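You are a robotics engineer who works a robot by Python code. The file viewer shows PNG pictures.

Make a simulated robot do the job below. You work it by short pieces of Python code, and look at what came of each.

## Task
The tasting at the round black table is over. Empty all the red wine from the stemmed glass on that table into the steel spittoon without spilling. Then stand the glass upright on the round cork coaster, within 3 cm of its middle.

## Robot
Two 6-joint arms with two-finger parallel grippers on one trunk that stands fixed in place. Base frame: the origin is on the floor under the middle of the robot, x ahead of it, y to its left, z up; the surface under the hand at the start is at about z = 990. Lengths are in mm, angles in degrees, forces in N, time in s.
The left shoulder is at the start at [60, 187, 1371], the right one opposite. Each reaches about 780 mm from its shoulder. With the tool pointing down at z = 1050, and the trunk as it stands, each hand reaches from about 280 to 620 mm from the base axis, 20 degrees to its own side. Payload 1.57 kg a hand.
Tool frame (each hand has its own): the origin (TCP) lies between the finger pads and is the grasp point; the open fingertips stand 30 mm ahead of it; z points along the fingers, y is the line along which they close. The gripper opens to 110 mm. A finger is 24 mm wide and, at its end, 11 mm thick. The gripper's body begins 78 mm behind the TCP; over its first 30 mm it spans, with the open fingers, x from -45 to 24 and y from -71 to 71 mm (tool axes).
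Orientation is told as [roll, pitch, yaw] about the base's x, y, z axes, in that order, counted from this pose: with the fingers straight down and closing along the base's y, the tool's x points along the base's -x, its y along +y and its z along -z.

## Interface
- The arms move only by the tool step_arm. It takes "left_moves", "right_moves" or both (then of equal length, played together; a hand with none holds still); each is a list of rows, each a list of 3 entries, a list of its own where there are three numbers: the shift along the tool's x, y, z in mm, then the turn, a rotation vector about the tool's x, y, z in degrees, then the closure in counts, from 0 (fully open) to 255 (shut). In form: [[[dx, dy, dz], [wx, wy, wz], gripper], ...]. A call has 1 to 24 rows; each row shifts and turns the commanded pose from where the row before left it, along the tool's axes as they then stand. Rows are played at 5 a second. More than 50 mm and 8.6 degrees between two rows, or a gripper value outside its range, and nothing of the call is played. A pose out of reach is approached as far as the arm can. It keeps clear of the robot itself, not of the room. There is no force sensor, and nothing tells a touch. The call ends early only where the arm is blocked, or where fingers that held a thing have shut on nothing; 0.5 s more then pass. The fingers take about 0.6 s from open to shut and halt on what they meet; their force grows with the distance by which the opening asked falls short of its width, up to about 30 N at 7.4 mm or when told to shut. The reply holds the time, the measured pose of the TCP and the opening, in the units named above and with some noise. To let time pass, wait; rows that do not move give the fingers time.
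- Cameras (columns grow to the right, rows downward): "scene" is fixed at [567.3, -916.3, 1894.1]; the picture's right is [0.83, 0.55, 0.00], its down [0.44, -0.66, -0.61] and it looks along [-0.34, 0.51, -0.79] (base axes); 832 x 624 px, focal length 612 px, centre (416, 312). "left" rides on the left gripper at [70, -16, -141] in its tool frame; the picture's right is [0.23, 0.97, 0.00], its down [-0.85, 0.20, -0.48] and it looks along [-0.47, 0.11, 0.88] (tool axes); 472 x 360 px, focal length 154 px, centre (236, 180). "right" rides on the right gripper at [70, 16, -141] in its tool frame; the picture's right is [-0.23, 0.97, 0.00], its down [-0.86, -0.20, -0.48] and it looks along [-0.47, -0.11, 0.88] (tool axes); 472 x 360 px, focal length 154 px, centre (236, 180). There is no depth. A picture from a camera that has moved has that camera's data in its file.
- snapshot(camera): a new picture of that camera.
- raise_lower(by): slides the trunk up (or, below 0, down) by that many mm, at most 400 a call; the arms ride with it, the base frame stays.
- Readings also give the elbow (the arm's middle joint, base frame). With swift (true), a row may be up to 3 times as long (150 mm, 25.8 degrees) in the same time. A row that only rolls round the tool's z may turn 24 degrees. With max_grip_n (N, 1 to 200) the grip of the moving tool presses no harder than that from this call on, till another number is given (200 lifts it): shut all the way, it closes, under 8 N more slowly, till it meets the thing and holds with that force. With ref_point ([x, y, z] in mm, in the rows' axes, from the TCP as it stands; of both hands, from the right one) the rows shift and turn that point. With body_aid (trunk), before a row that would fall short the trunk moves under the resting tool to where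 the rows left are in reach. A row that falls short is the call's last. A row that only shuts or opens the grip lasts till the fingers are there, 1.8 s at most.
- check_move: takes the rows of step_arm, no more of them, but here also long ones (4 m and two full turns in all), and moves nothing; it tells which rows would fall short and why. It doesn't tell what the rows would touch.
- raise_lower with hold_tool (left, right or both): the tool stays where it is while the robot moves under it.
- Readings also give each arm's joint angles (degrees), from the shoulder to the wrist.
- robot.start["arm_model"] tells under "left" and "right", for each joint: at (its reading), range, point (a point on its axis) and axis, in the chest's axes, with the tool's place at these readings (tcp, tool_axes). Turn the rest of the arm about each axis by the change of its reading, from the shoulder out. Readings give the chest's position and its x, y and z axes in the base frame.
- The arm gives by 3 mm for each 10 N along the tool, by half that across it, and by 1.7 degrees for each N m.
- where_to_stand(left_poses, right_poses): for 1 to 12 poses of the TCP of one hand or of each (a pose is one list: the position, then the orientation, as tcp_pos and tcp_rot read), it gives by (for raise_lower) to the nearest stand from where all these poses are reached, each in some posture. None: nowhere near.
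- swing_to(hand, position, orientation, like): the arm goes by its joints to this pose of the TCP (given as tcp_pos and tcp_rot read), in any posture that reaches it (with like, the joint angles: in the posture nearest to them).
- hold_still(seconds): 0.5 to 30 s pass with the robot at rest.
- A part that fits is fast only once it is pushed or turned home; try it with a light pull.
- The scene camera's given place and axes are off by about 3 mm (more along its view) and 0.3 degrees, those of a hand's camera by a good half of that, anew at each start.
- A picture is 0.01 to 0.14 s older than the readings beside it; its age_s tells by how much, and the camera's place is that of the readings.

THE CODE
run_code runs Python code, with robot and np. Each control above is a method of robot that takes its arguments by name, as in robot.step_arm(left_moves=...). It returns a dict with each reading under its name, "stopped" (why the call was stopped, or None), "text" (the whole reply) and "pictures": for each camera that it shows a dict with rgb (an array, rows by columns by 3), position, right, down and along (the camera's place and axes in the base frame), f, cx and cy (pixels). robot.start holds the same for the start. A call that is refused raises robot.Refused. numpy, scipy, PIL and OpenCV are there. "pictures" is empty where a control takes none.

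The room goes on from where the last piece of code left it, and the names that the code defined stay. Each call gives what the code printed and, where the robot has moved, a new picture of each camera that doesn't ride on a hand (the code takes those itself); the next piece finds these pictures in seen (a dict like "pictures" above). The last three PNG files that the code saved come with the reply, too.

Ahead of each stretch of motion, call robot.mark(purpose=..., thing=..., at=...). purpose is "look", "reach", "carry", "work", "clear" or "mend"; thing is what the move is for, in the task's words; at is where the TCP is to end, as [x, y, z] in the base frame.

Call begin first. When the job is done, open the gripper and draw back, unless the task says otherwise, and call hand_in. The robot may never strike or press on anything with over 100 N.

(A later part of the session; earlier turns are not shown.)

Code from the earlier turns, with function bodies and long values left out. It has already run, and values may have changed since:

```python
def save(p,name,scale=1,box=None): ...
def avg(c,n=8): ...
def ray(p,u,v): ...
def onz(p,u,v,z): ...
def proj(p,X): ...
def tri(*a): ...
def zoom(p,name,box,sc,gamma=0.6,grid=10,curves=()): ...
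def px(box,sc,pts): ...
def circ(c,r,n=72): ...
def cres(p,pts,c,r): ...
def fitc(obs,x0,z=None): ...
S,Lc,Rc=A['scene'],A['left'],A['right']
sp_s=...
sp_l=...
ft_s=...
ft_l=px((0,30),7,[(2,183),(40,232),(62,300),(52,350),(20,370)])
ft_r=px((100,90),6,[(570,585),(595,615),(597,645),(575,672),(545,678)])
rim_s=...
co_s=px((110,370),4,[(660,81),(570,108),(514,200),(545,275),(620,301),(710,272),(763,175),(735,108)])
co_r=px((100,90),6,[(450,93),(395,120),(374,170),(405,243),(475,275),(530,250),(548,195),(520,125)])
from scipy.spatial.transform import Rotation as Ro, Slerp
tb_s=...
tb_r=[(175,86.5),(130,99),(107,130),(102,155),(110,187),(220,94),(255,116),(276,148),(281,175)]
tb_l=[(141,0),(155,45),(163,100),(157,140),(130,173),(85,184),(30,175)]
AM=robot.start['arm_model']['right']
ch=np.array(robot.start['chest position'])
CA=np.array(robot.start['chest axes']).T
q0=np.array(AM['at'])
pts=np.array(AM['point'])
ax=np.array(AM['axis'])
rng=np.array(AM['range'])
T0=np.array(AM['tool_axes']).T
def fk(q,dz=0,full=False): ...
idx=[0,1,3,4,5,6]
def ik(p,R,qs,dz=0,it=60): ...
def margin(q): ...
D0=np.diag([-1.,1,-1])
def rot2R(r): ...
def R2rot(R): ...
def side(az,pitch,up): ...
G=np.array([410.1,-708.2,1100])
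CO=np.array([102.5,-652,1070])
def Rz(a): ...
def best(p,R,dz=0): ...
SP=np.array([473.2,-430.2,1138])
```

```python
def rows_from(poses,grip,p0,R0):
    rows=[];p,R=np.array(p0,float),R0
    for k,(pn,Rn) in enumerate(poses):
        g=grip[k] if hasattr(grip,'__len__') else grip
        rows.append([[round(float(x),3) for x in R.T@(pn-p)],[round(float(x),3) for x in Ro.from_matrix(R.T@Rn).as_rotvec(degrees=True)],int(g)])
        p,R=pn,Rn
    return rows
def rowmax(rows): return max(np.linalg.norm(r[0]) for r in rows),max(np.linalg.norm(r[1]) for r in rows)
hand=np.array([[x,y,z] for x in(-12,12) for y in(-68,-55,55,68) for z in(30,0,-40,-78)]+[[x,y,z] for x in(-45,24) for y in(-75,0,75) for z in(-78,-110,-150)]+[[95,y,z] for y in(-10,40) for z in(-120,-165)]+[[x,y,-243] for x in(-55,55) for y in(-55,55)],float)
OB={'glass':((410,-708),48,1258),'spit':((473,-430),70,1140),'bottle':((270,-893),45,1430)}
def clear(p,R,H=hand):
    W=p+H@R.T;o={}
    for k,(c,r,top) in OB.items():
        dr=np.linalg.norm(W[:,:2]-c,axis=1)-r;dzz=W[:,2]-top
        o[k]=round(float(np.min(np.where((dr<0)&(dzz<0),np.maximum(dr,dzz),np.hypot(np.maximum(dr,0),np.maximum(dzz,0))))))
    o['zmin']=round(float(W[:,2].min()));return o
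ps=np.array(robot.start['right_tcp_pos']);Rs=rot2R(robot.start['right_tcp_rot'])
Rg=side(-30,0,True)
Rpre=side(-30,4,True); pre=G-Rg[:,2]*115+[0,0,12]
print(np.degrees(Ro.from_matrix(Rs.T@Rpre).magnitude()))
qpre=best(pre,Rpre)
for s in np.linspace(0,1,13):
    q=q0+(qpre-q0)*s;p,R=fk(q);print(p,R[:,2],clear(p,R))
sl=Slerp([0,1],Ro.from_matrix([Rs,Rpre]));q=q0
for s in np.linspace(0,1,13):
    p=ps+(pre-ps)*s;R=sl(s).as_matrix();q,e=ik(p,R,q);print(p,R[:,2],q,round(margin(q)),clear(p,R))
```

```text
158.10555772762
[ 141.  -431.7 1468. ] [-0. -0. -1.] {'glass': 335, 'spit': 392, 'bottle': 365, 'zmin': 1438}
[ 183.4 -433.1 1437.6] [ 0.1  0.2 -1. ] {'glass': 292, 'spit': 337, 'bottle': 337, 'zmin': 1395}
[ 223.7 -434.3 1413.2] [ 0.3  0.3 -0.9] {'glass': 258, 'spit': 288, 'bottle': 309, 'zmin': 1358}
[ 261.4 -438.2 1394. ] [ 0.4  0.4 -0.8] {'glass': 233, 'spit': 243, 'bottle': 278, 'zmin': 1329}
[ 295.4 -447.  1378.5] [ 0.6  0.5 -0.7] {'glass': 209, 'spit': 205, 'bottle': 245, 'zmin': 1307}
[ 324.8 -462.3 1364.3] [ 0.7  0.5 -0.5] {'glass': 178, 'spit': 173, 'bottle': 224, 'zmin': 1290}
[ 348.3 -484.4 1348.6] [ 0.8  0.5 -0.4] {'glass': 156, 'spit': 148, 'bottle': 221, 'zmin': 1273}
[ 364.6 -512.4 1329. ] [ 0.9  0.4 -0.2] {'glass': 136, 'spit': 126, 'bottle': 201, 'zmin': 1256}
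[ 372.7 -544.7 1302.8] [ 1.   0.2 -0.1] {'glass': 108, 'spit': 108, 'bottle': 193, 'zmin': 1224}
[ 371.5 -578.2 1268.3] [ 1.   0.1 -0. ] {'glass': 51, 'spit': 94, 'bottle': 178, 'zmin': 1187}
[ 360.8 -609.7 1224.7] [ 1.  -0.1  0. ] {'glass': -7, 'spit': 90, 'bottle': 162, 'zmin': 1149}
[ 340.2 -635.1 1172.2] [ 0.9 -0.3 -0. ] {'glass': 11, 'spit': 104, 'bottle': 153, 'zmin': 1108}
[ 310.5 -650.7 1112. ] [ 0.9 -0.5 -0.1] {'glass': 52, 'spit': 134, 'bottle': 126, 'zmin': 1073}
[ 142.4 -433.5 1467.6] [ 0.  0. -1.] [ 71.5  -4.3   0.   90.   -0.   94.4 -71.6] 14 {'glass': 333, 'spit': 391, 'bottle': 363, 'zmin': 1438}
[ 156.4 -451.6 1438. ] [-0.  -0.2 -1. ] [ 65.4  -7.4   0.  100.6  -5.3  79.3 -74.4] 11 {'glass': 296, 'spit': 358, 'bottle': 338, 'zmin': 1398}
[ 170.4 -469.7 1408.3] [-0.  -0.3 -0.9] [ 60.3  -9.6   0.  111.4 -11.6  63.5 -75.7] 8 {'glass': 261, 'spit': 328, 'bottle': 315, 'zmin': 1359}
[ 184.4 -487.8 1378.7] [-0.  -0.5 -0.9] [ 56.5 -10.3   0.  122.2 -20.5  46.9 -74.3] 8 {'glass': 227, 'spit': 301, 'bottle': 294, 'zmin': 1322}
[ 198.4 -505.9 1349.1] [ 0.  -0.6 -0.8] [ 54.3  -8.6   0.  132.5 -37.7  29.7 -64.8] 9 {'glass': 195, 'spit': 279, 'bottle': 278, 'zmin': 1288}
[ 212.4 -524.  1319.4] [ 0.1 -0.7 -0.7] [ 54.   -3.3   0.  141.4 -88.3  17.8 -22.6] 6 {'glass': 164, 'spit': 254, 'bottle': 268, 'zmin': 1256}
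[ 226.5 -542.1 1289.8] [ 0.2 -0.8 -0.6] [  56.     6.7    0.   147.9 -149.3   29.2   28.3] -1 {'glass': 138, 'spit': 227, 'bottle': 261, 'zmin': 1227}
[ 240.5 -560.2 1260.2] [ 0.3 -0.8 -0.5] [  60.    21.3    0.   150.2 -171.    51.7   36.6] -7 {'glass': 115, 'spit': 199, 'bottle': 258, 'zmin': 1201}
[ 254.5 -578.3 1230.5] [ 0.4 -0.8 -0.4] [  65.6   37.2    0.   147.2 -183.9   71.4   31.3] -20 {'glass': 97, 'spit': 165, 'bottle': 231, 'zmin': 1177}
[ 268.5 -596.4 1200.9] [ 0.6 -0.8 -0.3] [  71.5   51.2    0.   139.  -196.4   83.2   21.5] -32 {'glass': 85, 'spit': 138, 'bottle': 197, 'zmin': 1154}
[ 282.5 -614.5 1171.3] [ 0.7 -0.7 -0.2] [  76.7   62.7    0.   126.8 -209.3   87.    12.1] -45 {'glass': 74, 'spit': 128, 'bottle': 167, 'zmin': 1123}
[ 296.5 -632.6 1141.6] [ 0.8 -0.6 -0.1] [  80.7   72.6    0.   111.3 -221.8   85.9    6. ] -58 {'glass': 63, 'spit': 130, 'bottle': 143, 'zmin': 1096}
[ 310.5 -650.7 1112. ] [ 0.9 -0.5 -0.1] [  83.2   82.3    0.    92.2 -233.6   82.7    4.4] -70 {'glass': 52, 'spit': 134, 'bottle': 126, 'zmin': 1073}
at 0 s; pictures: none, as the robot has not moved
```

```python
def bez(Pn,s):
    Pn=[np.array(x,float) for x in Pn]
    while len(Pn)>1: Pn=[a*(1-s)+b*s for a,b in zip(Pn,Pn[1:])]
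    return Pn[0]
def trap(n,a,b=None):
    b=a if b is None else b
    k=np.arange(n)+.5;v=np.minimum(1,np.minimum(k/a,(n-k)/b));return np.cumsum(v)/v.sum()
Rpre=side(-30,5,True); pre=G-Rg[:,2]*120+[0,0,30]
qpre=best(pre,Rpre);print(pre,qpre)
ss=np.linspace(0,1,201);RJ=[fk(q0+(qpre-q0)*s)[1] for s in ss]
sl=Slerp([0,1],Ro.from_matrix([Rs,Rpre]))
RJ=[Slerp([0,1],Ro.from_matrix([a,sl(s).as_matrix()]))(0.25).as_matrix() for a,s in zip(RJ,ss)]
L=np.r_[0,np.cumsum([np.degrees(Ro.from_matrix(a.T@b).magnitude()) for a,b in zip(RJ,RJ[1:])])];print(L[-1])
slj=Slerp(L/L[-1],Ro.from_matrix(RJ))
poses=[];q=q0
for s in np.clip(trap(24,3),0,1):
    p=bez([ps,ps+[70,-50,-70],pre+[-15,25,120],pre],s);R=slj(s).as_matrix();q,e=ik(p,R,q);poses.append((p,R))
    print(p,q,round(margin(q)),clear(p,R))
rows=rows_from(poses,0,ps,Rs);print(rowmax(rows))
print(robot.check_move(right_moves=rows)['text'])
```

```text
[ 306.2 -648.2 1130. ] [ 83.8  77.8   0.   97.1 125.7  82.    4.2]
205.25090780891816
[ 144.1 -434.7 1465.9] [ 72.5  -3.5   0.   89.5   1.4  94.6 -71.8] 14 {'glass': 330, 'spit': 388, 'bottle': 362, 'zmin': 1434}
[ 149.1 -438.5 1460.7] [ 75.2  -0.9   0.   88.2   5.3  95.6 -72.4] 17 {'glass': 322, 'spit': 380, 'bottle': 353, 'zmin': 1425}
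[ 157.5 -445.5 1451.5] [ 78.9   3.7   0.   86.1  11.   97.4 -71.7] 18 {'glass': 307, 'spit': 365, 'bottle': 334, 'zmin': 1409}
[ 167.7 -454.8 1439.5] [ 82.    9.5   0.   83.7  16.9  99.5 -69. ] 16 {'glass': 290, 'spit': 348, 'bottle': 312, 'zmin': 1389}
[ 177.8 -465.  1426.6] [ 84.3  15.4   0.   81.5  22.1 101.2 -65. ] 14 {'glass': 274, 'spit': 330, 'bottle': 291, 'zmin': 1369}
[ 187.9 -476.  1412.9] [ 85.9  21.3   0.   79.4  26.9 102.5 -60. ] 13 {'glass': 258, 'spit': 313, 'bottle': 270, 'zmin': 1349}
[ 197.9 -487.6 1398.5] [ 87.2  27.1   0.   77.3  31.5 103.4 -54.5] 12 {'glass': 244, 'spit': 295, 'bottle': 252, 'zmin': 1330}
[ 207.8 -499.6 1383.4] [ 88.6  32.7   0.   75.9  36.4 103.7 -49.3] 11 {'glass': 230, 'spit': 277, 'bottle': 243, 'zmin': 1312}
[ 217.5 -512.1 1367.7] [ 89.8  38.    0.   74.9  41.5 103.5 -44.5] 11 {'glass': 217, 'spit': 259, 'bottle': 235, 'zmin': 1294}
[ 226.9 -524.7 1351.4] [ 90.9  43.    0.   74.5  46.7 102.8 -39.8] 12 {'glass': 204, 'spit': 242, 'bottle': 238, 'zmin': 1277}
[ 236.1 -537.5 1334.7] [ 91.9  47.8   0.   74.5  52.  101.7 -35.6] 13 {'glass': 190, 'spit': 224, 'bottle': 226, 'zmin': 1259}
[ 244.9 -550.2 1317.5] [ 92.6  52.3   0.   75.   57.5 100.3 -31.7] 15 {'glass': 175, 'spit': 208, 'bottle': 212, 'zmin': 1243}
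[ 253.4 -562.8 1300.1] [ 93.2  56.5   0.   76.   63.1  98.6 -28.2] 16 {'glass': 148, 'spit': 192, 'bottle': 201, 'zmin': 1227}
[ 261.4 -575.  1282.3] [ 93.5  60.4   0.   77.5  68.9  96.8 -25.2] 18 {'glass': 122, 'spit': 177, 'bottle': 189, 'zmin': 1208}
[ 269.  -586.8 1264.3] [ 93.6  64.    0.   79.3  75.1  95.  -22.7] 20 {'glass': 97, 'spit': 162, 'bottle': 178, 'zmin': 1184}
[ 276.1 -598.1 1246.2] [ 93.3  67.3   0.   81.6  81.6  93.2 -20.4] 22 {'glass': 75, 'spit': 150, 'bottle': 170, 'zmin': 1162}
[ 282.6 -608.6 1228.1] [ 92.7  70.    0.   83.4  87.6  91.4 -17. ] 24 {'glass': 59, 'spit': 140, 'bottle': 164, 'zmin': 1143}
[ 288.5 -618.3 1209.9] [ 91.8  72.3   0.   85.2  93.5  89.5 -12.8] 26 {'glass': 53, 'spit': 133, 'bottle': 161, 'zmin': 1128}
[ 293.7 -627.1 1191.8] [90.7 74.2  0.  87.4 99.7 87.6 -8.9] 27 {'glass': 51, 'spit': 129, 'bottle': 155, 'zmin': 1115}
[ 298.2 -634.7 1173.9] [ 89.2  75.7   0.   89.8 106.3  85.8  -5. ] 29 {'glass': 50, 'spit': 127, 'bottle': 143, 'zmin': 1104}
[ 302.  -641.2 1156.1] [ 87.4  76.8   0.   92.6 113.6  84.1  -1.3] 31 {'glass': 51, 'spit': 128, 'bottle': 135, 'zmin': 1098}
[ 304.6 -645.5 1141.5] [ 85.6  77.5   0.   95.  120.1  82.9   1.7] 32 {'glass': 54, 'spit': 131, 'bottle': 130, 'zmin': 1095}
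[ 305.8 -647.6 1132.9] [ 84.3  77.7   0.   96.5 124.3  82.2   3.6] 33 {'glass': 56, 'spit': 133, 'bottle': 129, 'zmin': 1093}
[ 306.2 -648.2 1130. ] [ 83.8  77.8   0.   97.1 125.7  82.    4.2] 33 {'glass': 56, 'spit': 134, 'bottle': 128, 'zmin': 1092}
(np.float64(23.130617004308384), np.float64(9.774144361528531))
every row is in reach
at 0 s; pictures: scene
```

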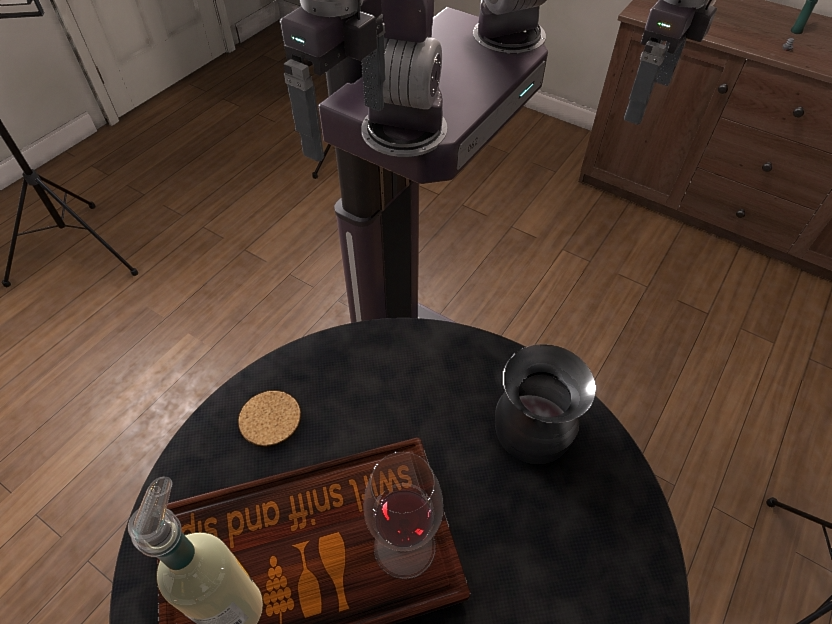

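```python
def mk(a,b,verbose=False):
    RJ=[side(-179.9+149.9*(s+a*s*(1-s)),90-85*(s-b*s*(1-s)),True) for s in ss]
    L=np.r_[0,np.cumsum([np.degrees(Ro.from_matrix(x.T@y).magnitude()) for x,y in zip(RJ,RJ[1:])])]
    slj=Slerp(L/L[-1],Ro.from_matrix(RJ))
    poses=[];q=q0;Q=[q0]
    for s in np.clip(trap(24,2),0,1):
        p=bez([ps,ps+[70,-60,-70],pre+[-15,25,120],pre],s);R=slj(s).as_matrix();q,e=ik(p,R,q);poses.append((p,R));Q.append(q)
        if verbose: print(p,q,round(margin(q)),clear(p,R))
    rows=rows_from(poses,0,ps,Rs);print(a,b,L[-1],rowmax(rows),min(map(margin,Q)),np.abs(np.diff(Q,axis=0)).max(0))
    return poses,rows
for a,b in[(.4,.4),(.6,.6),(.7,.7),(.8,.8),(.9,.6)]: mk(a,b)
poses,rows=mk(.8,.7,True)
```

```text
0.4 0.4 175.72656374744213 (np.float64(21.892304446996896), np.float64(7.987074245304097)) -70.31209844662342 [ 4.4  8.8  0.   9.1 47.  12.1 39.8]
0.6 0.6 180.00976098790596 (np.float64(21.893106791864877), np.float64(8.182333957985337)) -70.31207663799734 [ 4.   9.5  0.   8.4 99.5 13.4 92.3]
0.7 0.7 182.79095527926552 (np.float64(21.89314525142516), np.float64(8.308545600765516)) -26.982129085397744 [ 3.9  9.7  0.   8.  42.3 13.9 49.6]
0.8 0.8 185.98397706120335 (np.float64(21.893477567531384), np.float64(8.453932457738233)) -183.88743380653165 [  3.8   9.9   0.    7.5 105.6  13.8 113.3]
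0.9 0.6 185.12899458418164 (np.float64(21.893085552292533), np.float64(8.415146522788538)) -183.81487347057083 [ 3.9  9.9  0.   7.4 82.1 13.4 90.2]
[ 144.8 -435.6 1465.2] [ 70.9  -3.8   0.   90.   -0.2  93.9 -73.1] 14 {'glass': 328, 'spit': 387, 'bottle': 360, 'zmin': 1435}
[ 152.  -442.1 1457.6] [ 69.4  -2.3   0.   90.1  -0.8  92.4 -77.9] 16 {'glass': 312, 'spit': 373, 'bottle': 352, 'zmin': 1427}
[ 161.7 -451.5 1446.7] [ 67.3  -0.2   0.   90.3  -1.9  90.1 -84.1] 18 {'glass': 291, 'spit': 355, 'bottle': 341, 'zmin': 1416}
[ 171.3 -461.5 1434.9] [ 65.4   2.    0.   90.5  -3.   87.5 -90.3] 20 {'glass': 271, 'spit': 336, 'bottle': 328, 'zmin': 1404}
[ 181.  -472.1 1422.4] [ 63.6   4.1   0.   90.9  -4.3  84.5 -96.5] 22 {'glass': 251, 'spit': 317, 'bottle': 317, 'zmin': 1392}
[ 190.6 -483.2 1409.1] [  61.9    6.1    0.    91.6   -5.8   81.  -102.6] 24 {'glass': 231, 'spit': 299, 'bottle': 306, 'zmin': 1378}
[ 200.2 -494.6 1395.1] [  60.3    7.9    0.    92.6   -7.3   76.9 -108.7] 26 {'glass': 212, 'spit': 280, 'bottle': 299, 'zmin': 1364}
[ 209.5 -506.3 1380.6] [  59.     9.5    0.    94.1   -8.9   72.2 -114.6] 28 {'glass': 192, 'spit': 262, 'bottle': 292, 'zmin': 1349}
[ 218.8 -518.2 1365.5] [  57.9   11.     0.    96.   -10.6   66.7 -120.4] 29 {'glass': 172, 'spit': 245, 'bottle': 280, 'zmin': 1334}
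[ 227.7 -530.2 1349.9] [  57.2   12.2    0.    98.5  -12.3   60.4 -126. ] 30 {'glass': 153, 'spit': 228, 'bottle': 266, 'zmin': 1318}
[ 236.5 -542.1 1333.9] [  56.7   13.3    0.   101.5  -13.9   53.1 -131.6] 31 {'glass': 136, 'spit': 212, 'bottle': 255, 'zmin': 1302}
[ 244.9 -554.  1317.5] [  56.8   14.3    0.   105.   -15.6   44.8 -137. ] 32 {'glass': 121, 'spit': 196, 'bottle': 249, 'zmin': 1285}
[ 253.  -565.6 1300.9] [  57.3   15.4    0.   108.8  -17.1   35.4 -142.6] 29 {'glass': 109, 'spit': 182, 'bottle': 244, 'zmin': 1269}
[ 260.7 -576.9 1283.9] [  58.5   16.9    0.   112.8  -18.3   24.8 -148.4] 24 {'glass': 99, 'spit': 169, 'bottle': 236, 'zmin': 1252}
[ 268.  -587.8 1266.8] [  60.4   19.     0.   116.7  -17.8   13.2 -156.1] 16 {'glass': 92, 'spit': 158, 'bottle': 217, 'zmin': 1235}
[ 274.8 -598.2 1249.5] [  62.9   22.1    0.   120.2   48.9    1.4 -230.4] -58 {'glass': 86, 'spit': 148, 'bottle': 196, 'zmin': 1218}
[ 281.1 -607.9 1232.2] [  66.1   26.6    0.   122.8  144.5   13.2 -333.8] -162 {'glass': 79, 'spit': 141, 'bottle': 179, 'zmin': 1202}
[ 286.9 -617.  1214.9] [  69.8   32.5    0.   123.9  144.    27.  -341.5] -170 {'glass': 73, 'spit': 136, 'bottle': 164, 'zmin': 1186}
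[ 292.1 -625.2 1197.6] [  73.6   39.8    0.   123.   140.9   40.4 -346.8] -175 {'glass': 68, 'spit': 133, 'bottle': 152, 'zmin': 1170}
[ 296.7 -632.6 1180.4] [  77.2   48.4    0.   120.   136.7   52.8 -351. ] -179 {'glass': 64, 'spit': 132, 'bottle': 143, 'zmin': 1156}
[ 300.6 -638.9 1163.3] [  80.3   57.8    0.   114.6  132.4   63.8 -354. ] -182 {'glass': 60, 'spit': 132, 'bottle': 136, 'zmin': 1141}
[ 303.7 -644.2 1146.5] [  82.5   67.6    0.   106.9  128.5   73.4 -355.6] -184 {'glass': 58, 'spit': 133, 'bottle': 131, 'zmin': 1120}
[ 305.6 -647.3 1134.1] [  83.6   75.2    0.    99.7  126.3   79.9 -355.9] -184 {'glass': 57, 'spit': 134, 'bottle': 129, 'zmin': 1099}
[ 306.2 -648.2 1130. ] [  83.8   77.8    0.    97.   125.7   82.  -355.8] -184 {'glass': 56, 'spit': 134, 'bottle': 128, 'zmin': 1092}
0.8 0.7 184.5639861141297 (np.float64(21.89295516827274), np.float64(8.389406236438905)) -183.9059852464083 [  3.8   9.9   0.    7.7  95.6  13.8 103.4]
at 0 s; pictures: none, as the robot has not moved
```

```python
RJ0=[fk(q0+(qpre-q0)*s)[1] for s in ss]
def mk(w,verbose=False):
    RJ=[Slerp([0,1],Ro.from_matrix([a,sl(s).as_matrix()]))(w).as_matrix() for a,s in zip(RJ0,ss)]
    L=np.r_[0,np.cumsum([np.degrees(Ro.from_matrix(x.T@y).magnitude()) for x,y in zip(RJ,RJ[1:])])]
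    slj=Slerp(L/L[-1],Ro.from_matrix(RJ))
    poses=[];q=q0;Q=[q0]
    for s in np.clip(trap(24,2),0,1):
        p=bez([ps,ps+[70,-55,-70],pre+[-15,25,120],pre],s);R=slj(s).as_matrix();q,e=ik(p,R,q);poses.append((p,R));Q.append(q)
        if verbose: print(p,q,round(margin(q)),clear(p,R))
    rows=rows_from(poses,0,ps,Rs);print(w,L[-1],rowmax(rows),min(map(margin,Q)),np.abs(np.diff(Q,axis=0)).max(0))
    return poses,rows
for w in[.4,.5,.55]: mk(w)
poses,rows=mk(.46,True)
```

```text
0.4 206.94377228246003 (np.float64(21.980389259519498), np.float64(9.40636428169779)) 11.057032466493226 [4.3 6.  0.  2.9 7.5 2.3 5.6]
0.5 211.1120134912955 (np.float64(21.98102440742924), np.float64(9.596373325376623)) -73.99633352140356 [ 4.9 10.4  0.  11.2 50.9 15.8 44.5]
0.55 182.64960430357064 (np.float64(21.98017984457816), np.float64(8.301978077542724)) -70.30768341318691 [ 4.2  9.4  0.   9.2 47.  14.  41.5]
[ 144.8 -435.4 1465.2] [ 73.2  -3.8   0.   90.    2.3  94.  -73.6] 14 {'glass': 328, 'spit': 387, 'bottle': 361, 'zmin': 1434}
[ 152.  -441.5 1457.6] [ 77.9  -0.6   0.   89.    8.7  94.6 -76.8] 17 {'glass': 314, 'spit': 374, 'bottle': 350, 'zmin': 1421}
[ 161.7 -450.3 1446.7] [ 81.    5.3   0.   86.1  14.3  97.2 -74.4] 18 {'glass': 298, 'spit': 358, 'bottle': 327, 'zmin': 1402}
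[ 171.3 -460.  1434.9] [ 82.6  11.3   0.   83.   18.4  99.5 -69.2] 16 {'glass': 282, 'spit': 342, 'bottle': 304, 'zmin': 1382}
[ 181.  -470.3 1422.4] [ 84.2  17.2   0.   80.3  22.7 101.3 -64. ] 14 {'glass': 267, 'spit': 326, 'bottle': 283, 'zmin': 1363}
[ 190.6 -481.1 1409.1] [ 85.7  23.    0.   78.   27.2 102.7 -58.9] 12 {'glass': 253, 'spit': 309, 'bottle': 263, 'zmin': 1345}
[ 200.2 -492.4 1395.1] [ 87.1  28.5   0.   76.1  32.  103.5 -53.8] 11 {'glass': 239, 'spit': 292, 'bottle': 247, 'zmin': 1327}
[ 209.5 -504.1 1380.6] [ 88.5  33.9   0.   74.6  36.8 103.8 -48.8] 11 {'glass': 225, 'spit': 275, 'bottle': 239, 'zmin': 1309}
[ 218.8 -516.  1365.5] [ 89.7  39.    0.   73.6  41.8 103.7 -44. ] 11 {'glass': 213, 'spit': 258, 'bottle': 232, 'zmin': 1292}
[ 227.7 -528.  1349.9] [ 90.8  43.8   0.   73.2  46.8 103.  -39.4] 12 {'glass': 201, 'spit': 241, 'bottle': 235, 'zmin': 1276}
[ 236.5 -540.1 1333.9] [ 91.7  48.4   0.   73.3  52.  102.  -35.3] 13 {'glass': 188, 'spit': 225, 'bottle': 223, 'zmin': 1259}
[ 244.9 -552.1 1317.5] [ 92.5  52.7   0.   73.8  57.3 100.6 -31.5] 14 {'glass': 174, 'spit': 209, 'bottle': 210, 'zmin': 1243}
[ 253.  -563.9 1300.9] [ 93.1  56.6   0.   74.9  62.7  98.9 -28.1] 16 {'glass': 148, 'spit': 194, 'bottle': 200, 'zmin': 1227}
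[ 260.7 -575.4 1283.9] [ 93.5  60.3   0.   76.5  68.3  97.1 -25.2] 18 {'glass': 123, 'spit': 179, 'bottle': 189, 'zmin': 1211}
[ 268.  -586.5 1266.8] [ 93.6  63.7   0.   78.5  74.2  95.3 -22.7] 20 {'glass': 100, 'spit': 165, 'bottle': 178, 'zmin': 1187}
[ 274.8 -597.1 1249.5] [ 93.4  66.8   0.   80.8  80.4  93.6 -20.6] 21 {'glass': 78, 'spit': 152, 'bottle': 170, 'zmin': 1166}
[ 281.1 -607.1 1232.2] [ 92.9  69.7   0.   83.4  87.1  92.1 -18.7] 23 {'glass': 62, 'spit': 142, 'bottle': 166, 'zmin': 1146}
[ 286.9 -616.4 1214.9] [ 92.   72.3   0.   86.1  94.2  90.9 -17. ] 24 {'glass': 56, 'spit': 134, 'bottle': 165, 'zmin': 1127}
[ 292.1 -624.8 1197.6] [ 90.7  74.6   0.   89.  101.8  90.1 -15.2] 25 {'glass': 56, 'spit': 129, 'bottle': 158, 'zmin': 1108}
[ 296.7 -632.3 1180.4] [ 88.9  76.6   0.   91.9 109.9  89.8 -13.2] 25 {'glass': 56, 'spit': 127, 'bottle': 146, 'zmin': 1092}
[ 300.6 -638.8 1163.3] [ 87.2  77.7   0.   93.7 115.9  88.1  -8.4] 27 {'glass': 55, 'spit': 128, 'bottle': 137, 'zmin': 1087}
[ 303.7 -644.1 1146.5] [ 85.8  77.9   0.   94.9 120.   84.8  -1.5] 30 {'glass': 54, 'spit': 130, 'bottle': 131, 'zmin': 1091}
[ 305.6 -647.3 1134.1] [ 84.4  77.9   0.   96.4 124.   82.6   2.9] 32 {'glass': 56, 'spit': 133, 'bottle': 129, 'zmin': 1092}
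[ 306.2 -648.2 1130. ] [ 83.8  77.8   0.   97.  125.7  82.    4.2] 33 {'glass': 56, 'spit': 134, 'bottle': 128, 'zmin': 1092}
0.46 208.82674500923594 (np.float64(21.980846526009866), np.float64(9.492218181226136)) 11.159234336828945 [4.6 6.  0.  3.1 8.1 3.3 6.9]
at 0 s; pictures: none, as the robot has not moved
```

```python
RJ=[Slerp([0,1],Ro.from_matrix([a,sl(s).as_matrix()]))(0.25).as_matrix() for a,s in zip(RJ0,ss)]
L=np.r_[0,np.cumsum([np.degrees(Ro.from_matrix(x.T@y).magnitude()) for x,y in zip(RJ,RJ[1:])])]
slj=Slerp(L/L[-1],Ro.from_matrix(RJ))
pre2=G-Rg[:,2]*120+[0,0,10]
poses=[];q=q0
for s in trap(24,2)*0.915:
    p=bez([ps,ps+[70,-55,-70],pre2+[-35,30,110],pre2],s);R=slj(s).as_matrix();q,e=ik(p,R,q);poses.append((p,R))
    c=clear(p,R); assert min(c['glass'],c['spit'],c['bottle'])>45 and c['zmin']>1060 and margin(q)>8,(p,c,q)
rows=rows_from(poses,0,ps,Rs);print(rowmax(rows),p,c)
robot.mark(purpose='reach',thing='stemmed glass',at=[410,-708,1100])
r=robot.step_arm(right_moves=rows);print(r['text'])
cp,cR=poses[-1];print(cp,R2rot(cR))
R1=avg('right');zoom(R1,'a.png',(0,0,472,360),2,grid=50,gamma=.8)
```

```text
(np.float64(21.034697192971425), np.float64(8.536566112905117)) [ 296.7 -638.5 1139.4] {'glass': 55, 'spit': 128, 'bottle': 137, 'zmin': 1078}
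t: 5.8
left_tcp_pos: [403.8, -38.3, 1391.3]
left_tcp_rot: [0.1, 0.0, -0.1]
left_finger_gap: 110.1
left_joint angles: [-32.9, 26.5, 0.0, 66.1, 0.0, 87.3, 32.8]
left_elbow: [189.9, 101.8, 1613.0]
right_tcp_pos: [294.6, -637.7, 1140.9]
right_tcp_rot: [84.9, 76.5, -115.2]
right_finger_gap: 110.0
right_joint angles: [89.0, 79.9, 0.0, 90.1, 110.6, 85.3, -4.2]
right_elbow: [64.8, -475.8, 1390.5]
right joints allow a turn about the tool's z of: [170.0, -160.0]
trunk travel left (down, up): [-899.0, 91.0]
chest position: [0.4, -3.2, 1370.3]
chest axes: [[1.0, 0.0, -0.0003], [0.0, 1.0, 0.0021], [0.0003, -0.0021, 1.0]]
[ 296.7 -638.5 1139.4] [  85.3   76.7 -114.6]
at 6 s; pictures: scene, a.png
```

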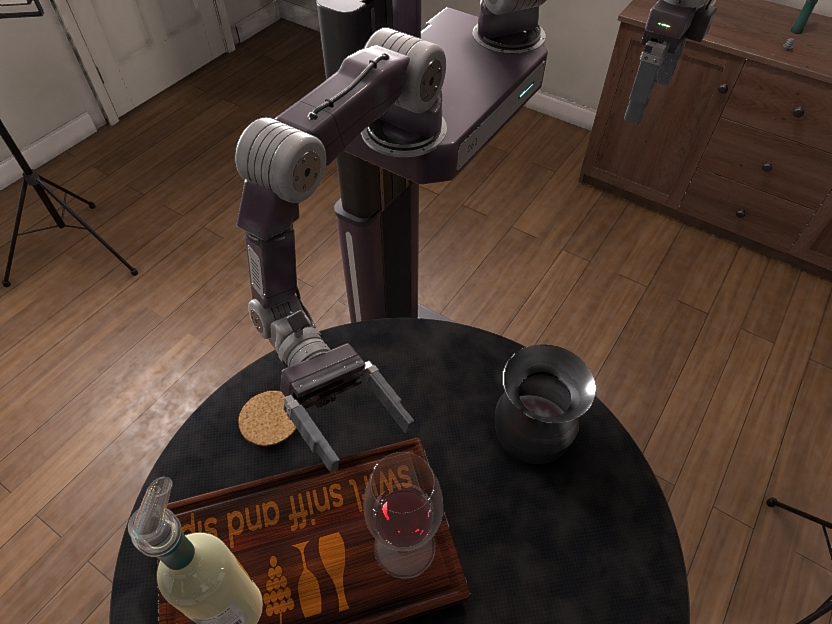

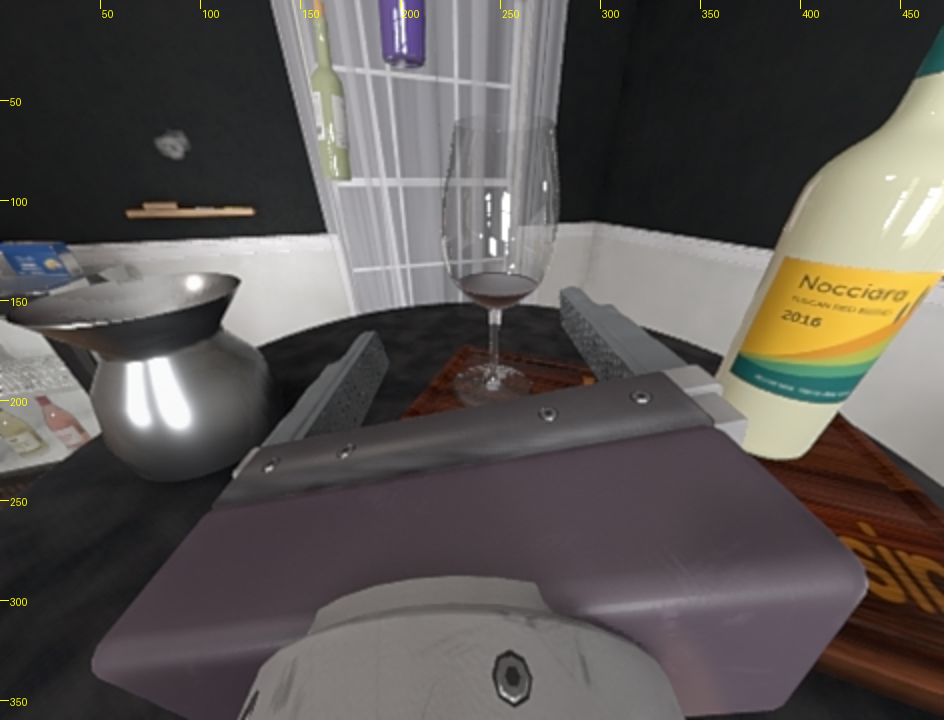

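```python
box=(205,48,295,208)
zoom(R1,'a.png',box,7,gamma=.8)
gc=np.array([410.1,-708.2])
def axpt(p,u,v,c=gc):
    o,d=ray(p,u,v);t=((c-o[:2])@d[:2])/(d[:2]@d[:2]);X=o+t*d
    e=X[:2]-c; return round(float(X[2]),1),round(float((d[0]*e[1]-d[1]*e[0])/np.linalg.norm(d[:2])),1)
for u,v in[(252.5,61),(248,144),(247.5,155),(247.3,165),(247,180),(246.5,192)]: print(u,v,axpt(R1,u,v))
zoom(R1,'b.png',(0,40,300,250),4,gamma=.8,grid=20,curves=[circ([*gc,1255],34.6,36),circ([*gc,1025],42.8,36),circ(SP,66.2)])
```

```text
252.5 61 (1252.7, 5.7)
248 144 (1133.3, 6.9)
247.5 155 (1112.4, 6.9)
247.3 165 (1092.0, 6.4)
247 180 (1058.6, 5.7)
246.5 192 (1029.1, 5.5)
at 6 s; pictures: a.png, b.png
```

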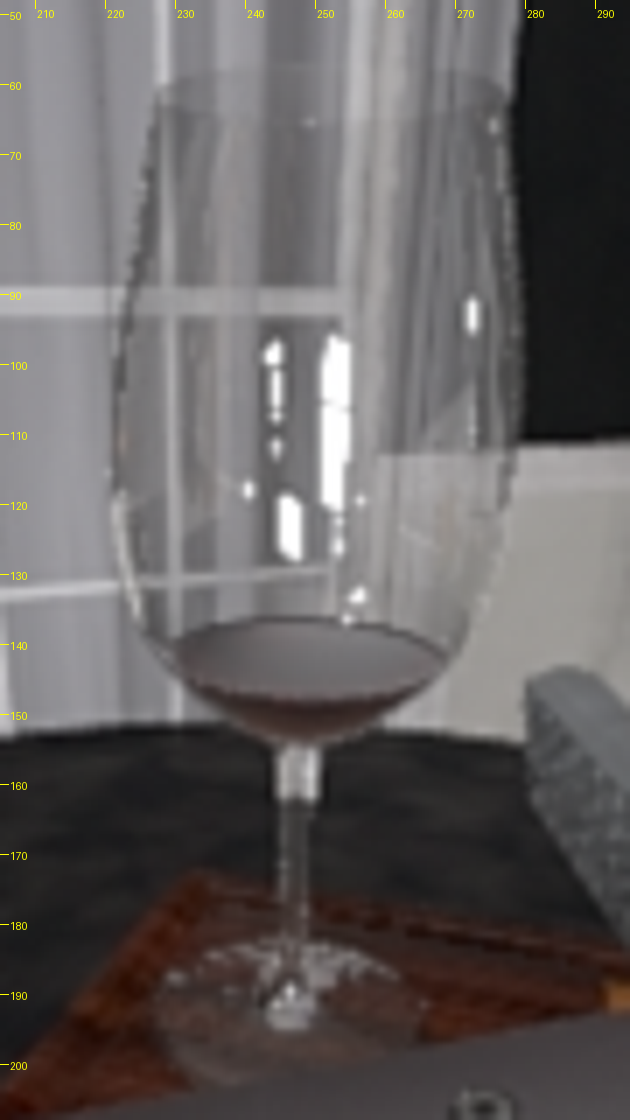

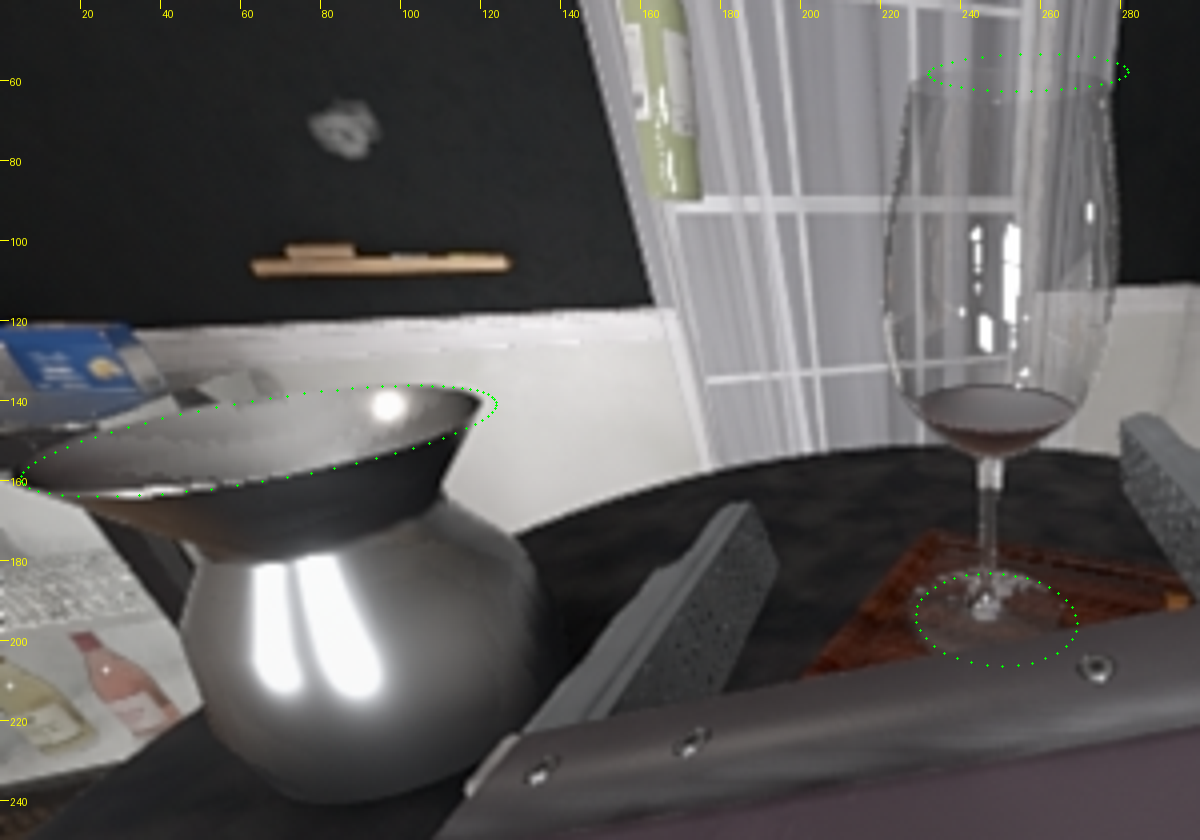

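```python
pm=np.array(r['right_tcp_pos']);Rm=rot2R(r['right_tcp_rot'])
def fing(p,R,g=55):
    return [p+np.array([[x,s*y,z] for x in(-12,12) for y in(g,g+11) for z in range(-60,31,6)]+[[x,s*g,30] for x in range(-12,13,3)])@R.T for s in(-1,1)]
zoom(R1,'a.png',(130,125,350,225),6,gamma=.8,curves=fing(pm,Rm))
S1=avg('scene',4)
zoom(S1,'b.png',(270,335,430,485),7,gamma=.7,curves=fing(pm,Rm))
print({k:v for k,v in R1.items() if k!='rgb'}, Rm.T@(R1['position']-pm))
rim_r=px((205,48),7,[(155,97),(180,110),(310,122),(430,118),(508,97),(470,76),(330,65),(200,78)])
ft_r1=px((205,48),7,[(152,1010),(175,975),(230,950),(310,945),(390,970),(427,1010),(400,1055),(200,1070),(165,1042)])
print(fitc([(S,rim_s),(R1,rim_r)],[410,-708,1250,35]))
print(fitc([(S,ft_s),(R1,ft_r1)],[410,-708,1025,42]),fitc([(S,ft_s),(R1,ft_r1),(Lc,ft_l),(Rc,ft_r)],[410,-708,1025,42]))
sp_r=px((0,40),4,[(12,478),(50,492),(150,493),(300,468),(420,432),(481,400),(450,386),(380,384),(250,401),(100,440)])
print(fitc([(S,sp_s),(R1,sp_r)],[470,-430,1130,66]),fitc([(S,sp_s),(R1,sp_r),(Lc,sp_l)],[470,-430,1130,66]))
```

```text
{'position': array([ 164.2, -587.5, 1214.7]), 'right': array([-0.3, -0.9,  0. ]), 'down': array([-0.5,  0.2, -0.9]), 'along': array([ 0.8, -0.3, -0.5]), 'f': 154.1, 'cx': 236.0, 'cy': 180.0, 'age_s': 0.028} [  69.4   14.6 -141.2]
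(array([ 410. , -706.1, 1251.2,   35. ]), 0.82)
(array([ 410.9, -707.4, 1027.4,   43. ]), 1.28) (array([ 410.7, -707.3, 1027. ,   43.1]), 1.08)
(array([ 472.7, -430.2, 1138.8,   66. ]), 0.98) (array([ 473.1, -429.9, 1138.7,   66.2]), 0.91)
at 6 s; pictures: a.png, b.png
```

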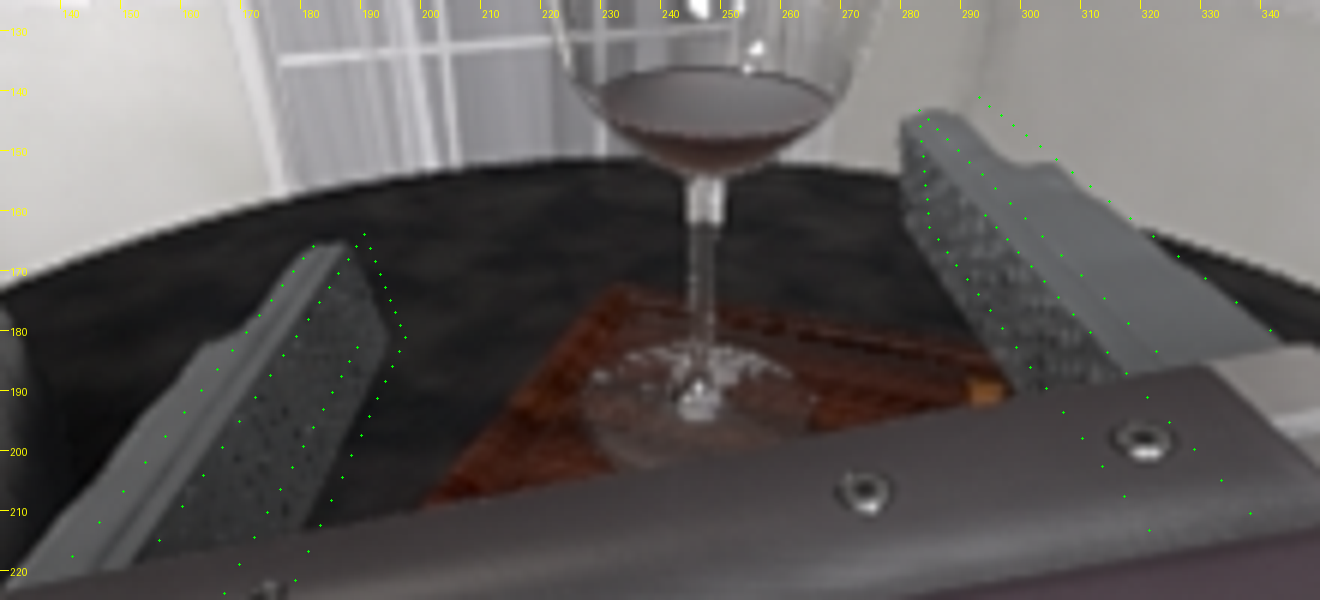

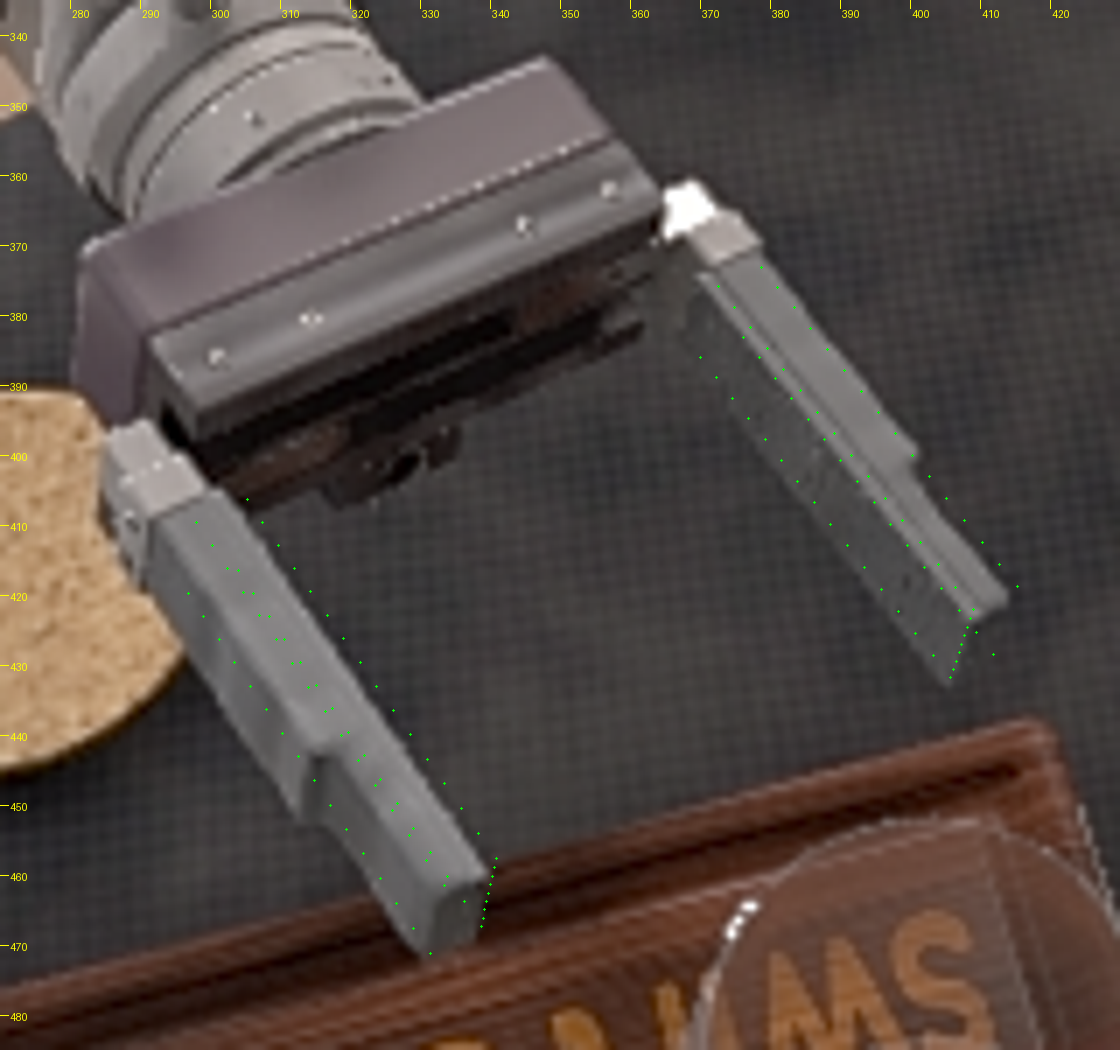

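```python
def cor(p,du,dv):
    p=dict(p);p['cx']=p['cx']+du;p['cy']=p['cy']+dv;return p
hc=lambda p:cor(p,-2.5,1.3); sc_=lambda p:cor(p,-0.7,1.3)
Sx,R1x,Rcx=sc_(S),hc(R1),hc(Rc)
print(fitc([(Sx,rim_s),(R1x,rim_r)],[410,-708,1250,35]))
print(fitc([(Sx,ft_s),(R1x,ft_r1)],[410,-708,1025,42]),fitc([(Sx,ft_s),(R1x,ft_r1),(Lc,ft_l),(Rcx,ft_r)],[410,-708,1025,42]))
print(fitc([(Sx,sp_s),(R1x,sp_r)],[470,-430,1130,66]),fitc([(Sx,sp_s),(R1x,sp_r),(Lc,sp_l)],[470,-430,1130,66]))
print('coaster',fitc([(Sx,co_s),(Rcx,co_r)],[100,-650,990,50]))
print('table',fitc([(Sx,tb_s),(Rcx,tb_r),(Lc,tb_l),(R1x,[(130,173.5),(170,160),(210,152.7),(250,151),(275,153.5),(330,166),(350,174)])],[400,-700,990,400]))
gc=np.array([410.0,-706.0])
left=px((205,48),7,[(155,97),(143,200),(127,300),(114,400),(110,480),(117,560),(135,625),(175,682),(230,720),(275,748),(278,795),(278,860),(279,920)])
right=px((205,48),7,[(508,97),(516,200),(525,300),(524,400),(515,480),(498,560),(475,625),(435,682),(375,720),(322,748),(318,795),(310,860),(306,920)])
for a,b in zip(left,right): print(axpt(R1x,*a,gc),axpt(R1x,*b,gc))
print('wine',axpt(R1x,229.7,142,gc),axpt(R1x,268.7,142,gc))
rr=robot.snapshot(camera='right');print(rr['text'])
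```

```text
(array([ 410. , -705.4, 1252.6,   34.8]), 0.23)
(array([ 411.6, -708.4, 1031.5,   41.9]), 0.52) (array([ 410.7, -706.7, 1028.9,   42.8]), 1.29)
(array([ 473.3, -430.2, 1140.7,   65.6]), 0.71) (array([ 473.7, -429.6, 1140.2,   65.8]), 0.75)
coaster (array([  98.5, -646.4,  984.4,   51.7]), 0.81)
table (array([ 392. , -688.7,  982.5,  408.5]), 1.62)
(1252.6, 35.9) (1252.1, -34.1)
(1235.5, 38.7) (1235.3, -38.1)
(1217.6, 42.5) (1217.9, -42.4)
(1198.3, 46.0) (1199.2, -45.0)
(1181.7, 47.5) (1183.2, -45.5)
(1163.9, 46.4) (1165.9, -44.1)
(1148.3, 42.5) (1150.6, -40.9)
(1133.5, 32.7) (1135.8, -33.0)
(1123.1, 18.4) (1124.6, -19.1)
(1115.5, 6.4) (1116.0, -6.0)
(1102.2, 5.0) (1102.7, -5.7)
(1082.7, 4.2) (1083.2, -4.6)
(1063.6, 3.2) (1064.1, -4.6)
wine (1139.7, 33.2) (1142.0, -35.0)
taken
at 6 s; pictures: none, as the robot has not moved
```

```python
def camR(p):
    U,_,V=np.linalg.svd(np.stack([p['right'],p['down'],p['along']],1));return U@V
Rmount=Rs.T@camR(Rc);tmount=Rs.T@(Rc['position']-ps);print(tmount)
def pose_of(p):
    R=camR(p)@Rmount.T;return p['position']-R@tmount,R
pm,Rm=pose_of(avg('right',6));print(pm,Ro.from_matrix(cR.T@Rm).as_rotvec(degrees=True))
G=np.array([410.0,-705.7,1087.0])
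sl2=Slerp([0,1],Ro.from_matrix([cR,Rg]))
p0=(pm+cp)/2
poses=[];gr=[]
for s in np.clip(trap(12,2,3),0,1):
    p=bez([p0,p0+[12,-10,-35],G-Rg[:,2]*95,G],s);u=min(1,s/0.7);R=sl2(1-(1-u)**1.5).as_matrix();poses.append((p,R));gr.append(int(140*min(1,s/.9)))
    print(Rg.T@(p-G),gr[-1])
rows=rows_from(poses,gr,p0,cR);print(rowmax(rows))
robot.mark(purpose='reach',thing='stemmed glass',at=G.tolist())
r=robot.step_arm(right_moves=rows);print(r['text'])
cp,cR=poses[-1]
R2=avg('right',6);pm,Rm=pose_of(R2);print(pm,Ro.from_matrix(cR.T@Rm).as_rotvec(degrees=True))
zoom(hc(R2),'a.png',(120,0,360,240),4,grid=20,gamma=.8,curves=[np.array([[410,-705.7,z] for z in range(1030,1250,10)])])
```

```text
[  70.    16.4 -140.2]
[ 294.3 -635.4 1139.9] [ 0.  -0.1 -0.3]
[  49.9   -2.1 -132.3] 4
[  42.2   -1.5 -128.3] 16
[  32.8   -1.  -122.2] 32
[  24.7   -0.6 -114.6] 49
[  17.7   -0.3 -105.2] 65
[ 11.8  -0.1 -93.4] 81
[  7.2  -0.  -78.9] 98
[  3.7   0.  -61.2] 114
[  1.3   0.  -39.9] 130
[  0.3   0.  -19. ] 140
[ 0.   0.  -4.9] 140
[0. 0. 0.] 140
(np.float64(21.487015753705773), np.float64(3.311640831974385))
t: 8.9
left_tcp_pos: [406.2, -38.7, 1390.1]
left_tcp_rot: [0.1, 0.0, -0.1]
left_finger_gap: 110.1
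left_joint angles: [-32.9, 26.5, 0.0, 66.2, 0.0, 87.3, 32.8]
left_elbow: [189.9, 101.8, 1613.0]
right_tcp_pos: [409.5, -706.9, 1087.5]
right_tcp_rot: [-129.0, 89.9, 20.6]
right_finger_gap: 50.1
right_joint angles: [70.6, 97.2, 0.0, 57.3, 136.8, 71.0, 17.2]
right_elbow: [152.5, -450.4, 1301.7]
right joints allow a turn about the tool's z of: [150.0, -190.0]
trunk travel left (down, up): [-899.0, 91.0]
chest position: [0.9, -3.1, 1370.3]
chest axes: [[1.0, 0.0, -0.0008], [0.0, 1.0, 0.002], [0.0008, -0.002, 1.0]]
[ 408.3 -706.1 1087.5] [-0.2 -0.  -0.1]
at 9 s; pictures: scene, a.png
```

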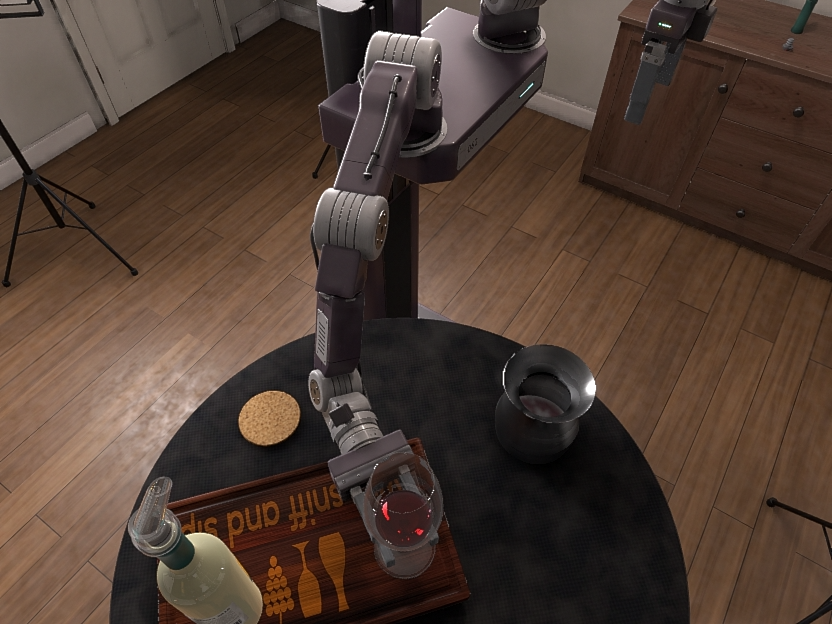

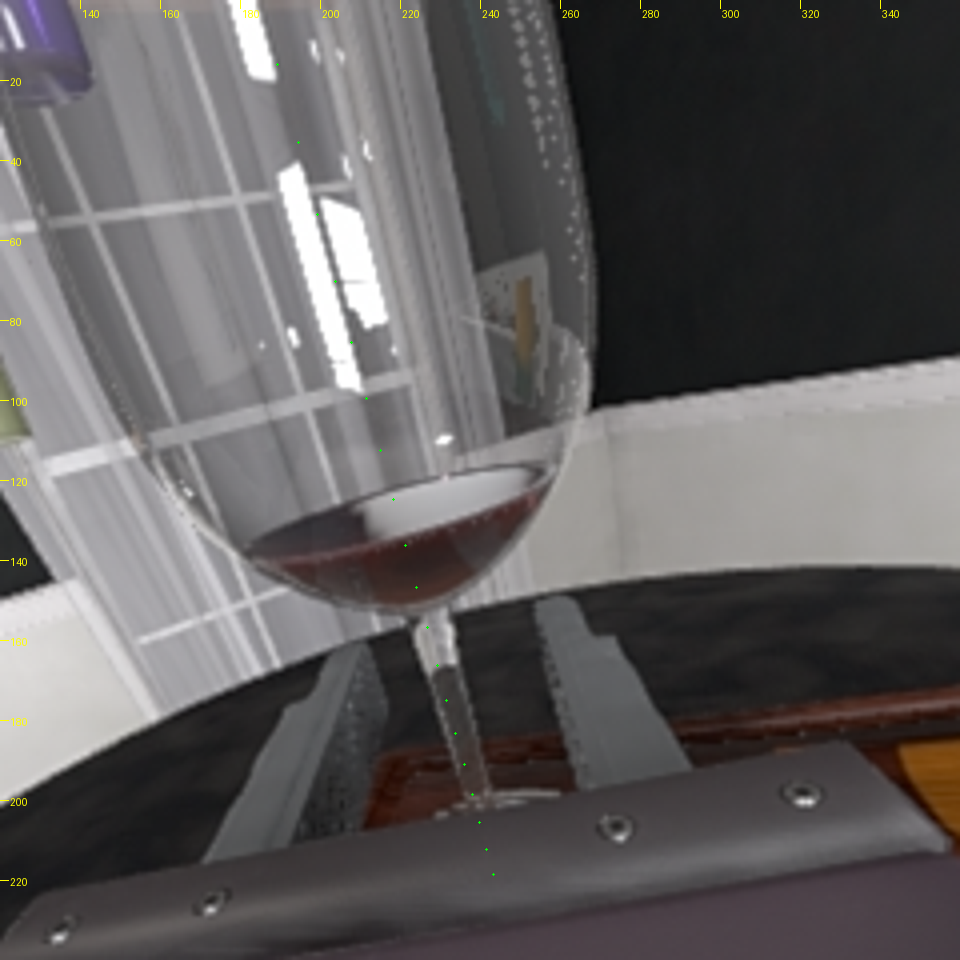

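```python
r=robot.step_arm(right_moves=[[[0,0,0],[0,0,0],255]],max_grip_n=25);print(r['text'])
R3=avg('right',6);pm,Rm=pose_of(R3);print(pm,Ro.from_matrix(cR.T@Rm).as_rotvec(degrees=True))
pgr,Rgr=pm,Rm
zoom(hc(R3),'a.png',(120,0,360,240),4,grid=20,gamma=.8,curves=[np.array([[410,-705.7,z] for z in range(1030,1250,10)])])
S3=avg('scene',4);zoom(sc_(S3),'b.png',(320,420,470,590),6,curves=[circ([410,-705.7,1252.6],34.8,24),circ([410,-705.7,1025],42.8,24)])
```

```text
t: 10.7
left_tcp_pos: [405.9, -38.5, 1390.1]
left_tcp_rot: [0.1, 0.0, -0.1]
left_finger_gap: 110.1
left_joint angles: [-32.9, 26.5, 0.0, 66.1, 0.0, 87.3, 32.8]
left_elbow: [189.9, 101.8, 1613.0]
right_tcp_pos: [408.1, -707.3, 1089.4]
right_tcp_rot: [26.6, 90.0, 176.4]
right_finger_gap: 7.3
right_joint angles: [70.8, 97.1, 0.0, 57.3, 136.6, 70.8, 17.2]
right_elbow: [153.6, -451.1, 1302.0]
right joints allow a turn about the tool's z of: [150.0, -190.0]
trunk travel left (down, up): [-899.0, 91.0]
chest position: [1.8, -2.5, 1370.3]
chest axes: [[1.0, 0.0, -0.0006], [0.0, 1.0, 0.0017], [0.0006, -0.0017, 1.0]]
[ 408.3 -705.5 1089.1] [-0.2  0.  -0.2]
at 11 s; pictures: scene, a.png, b.png
```

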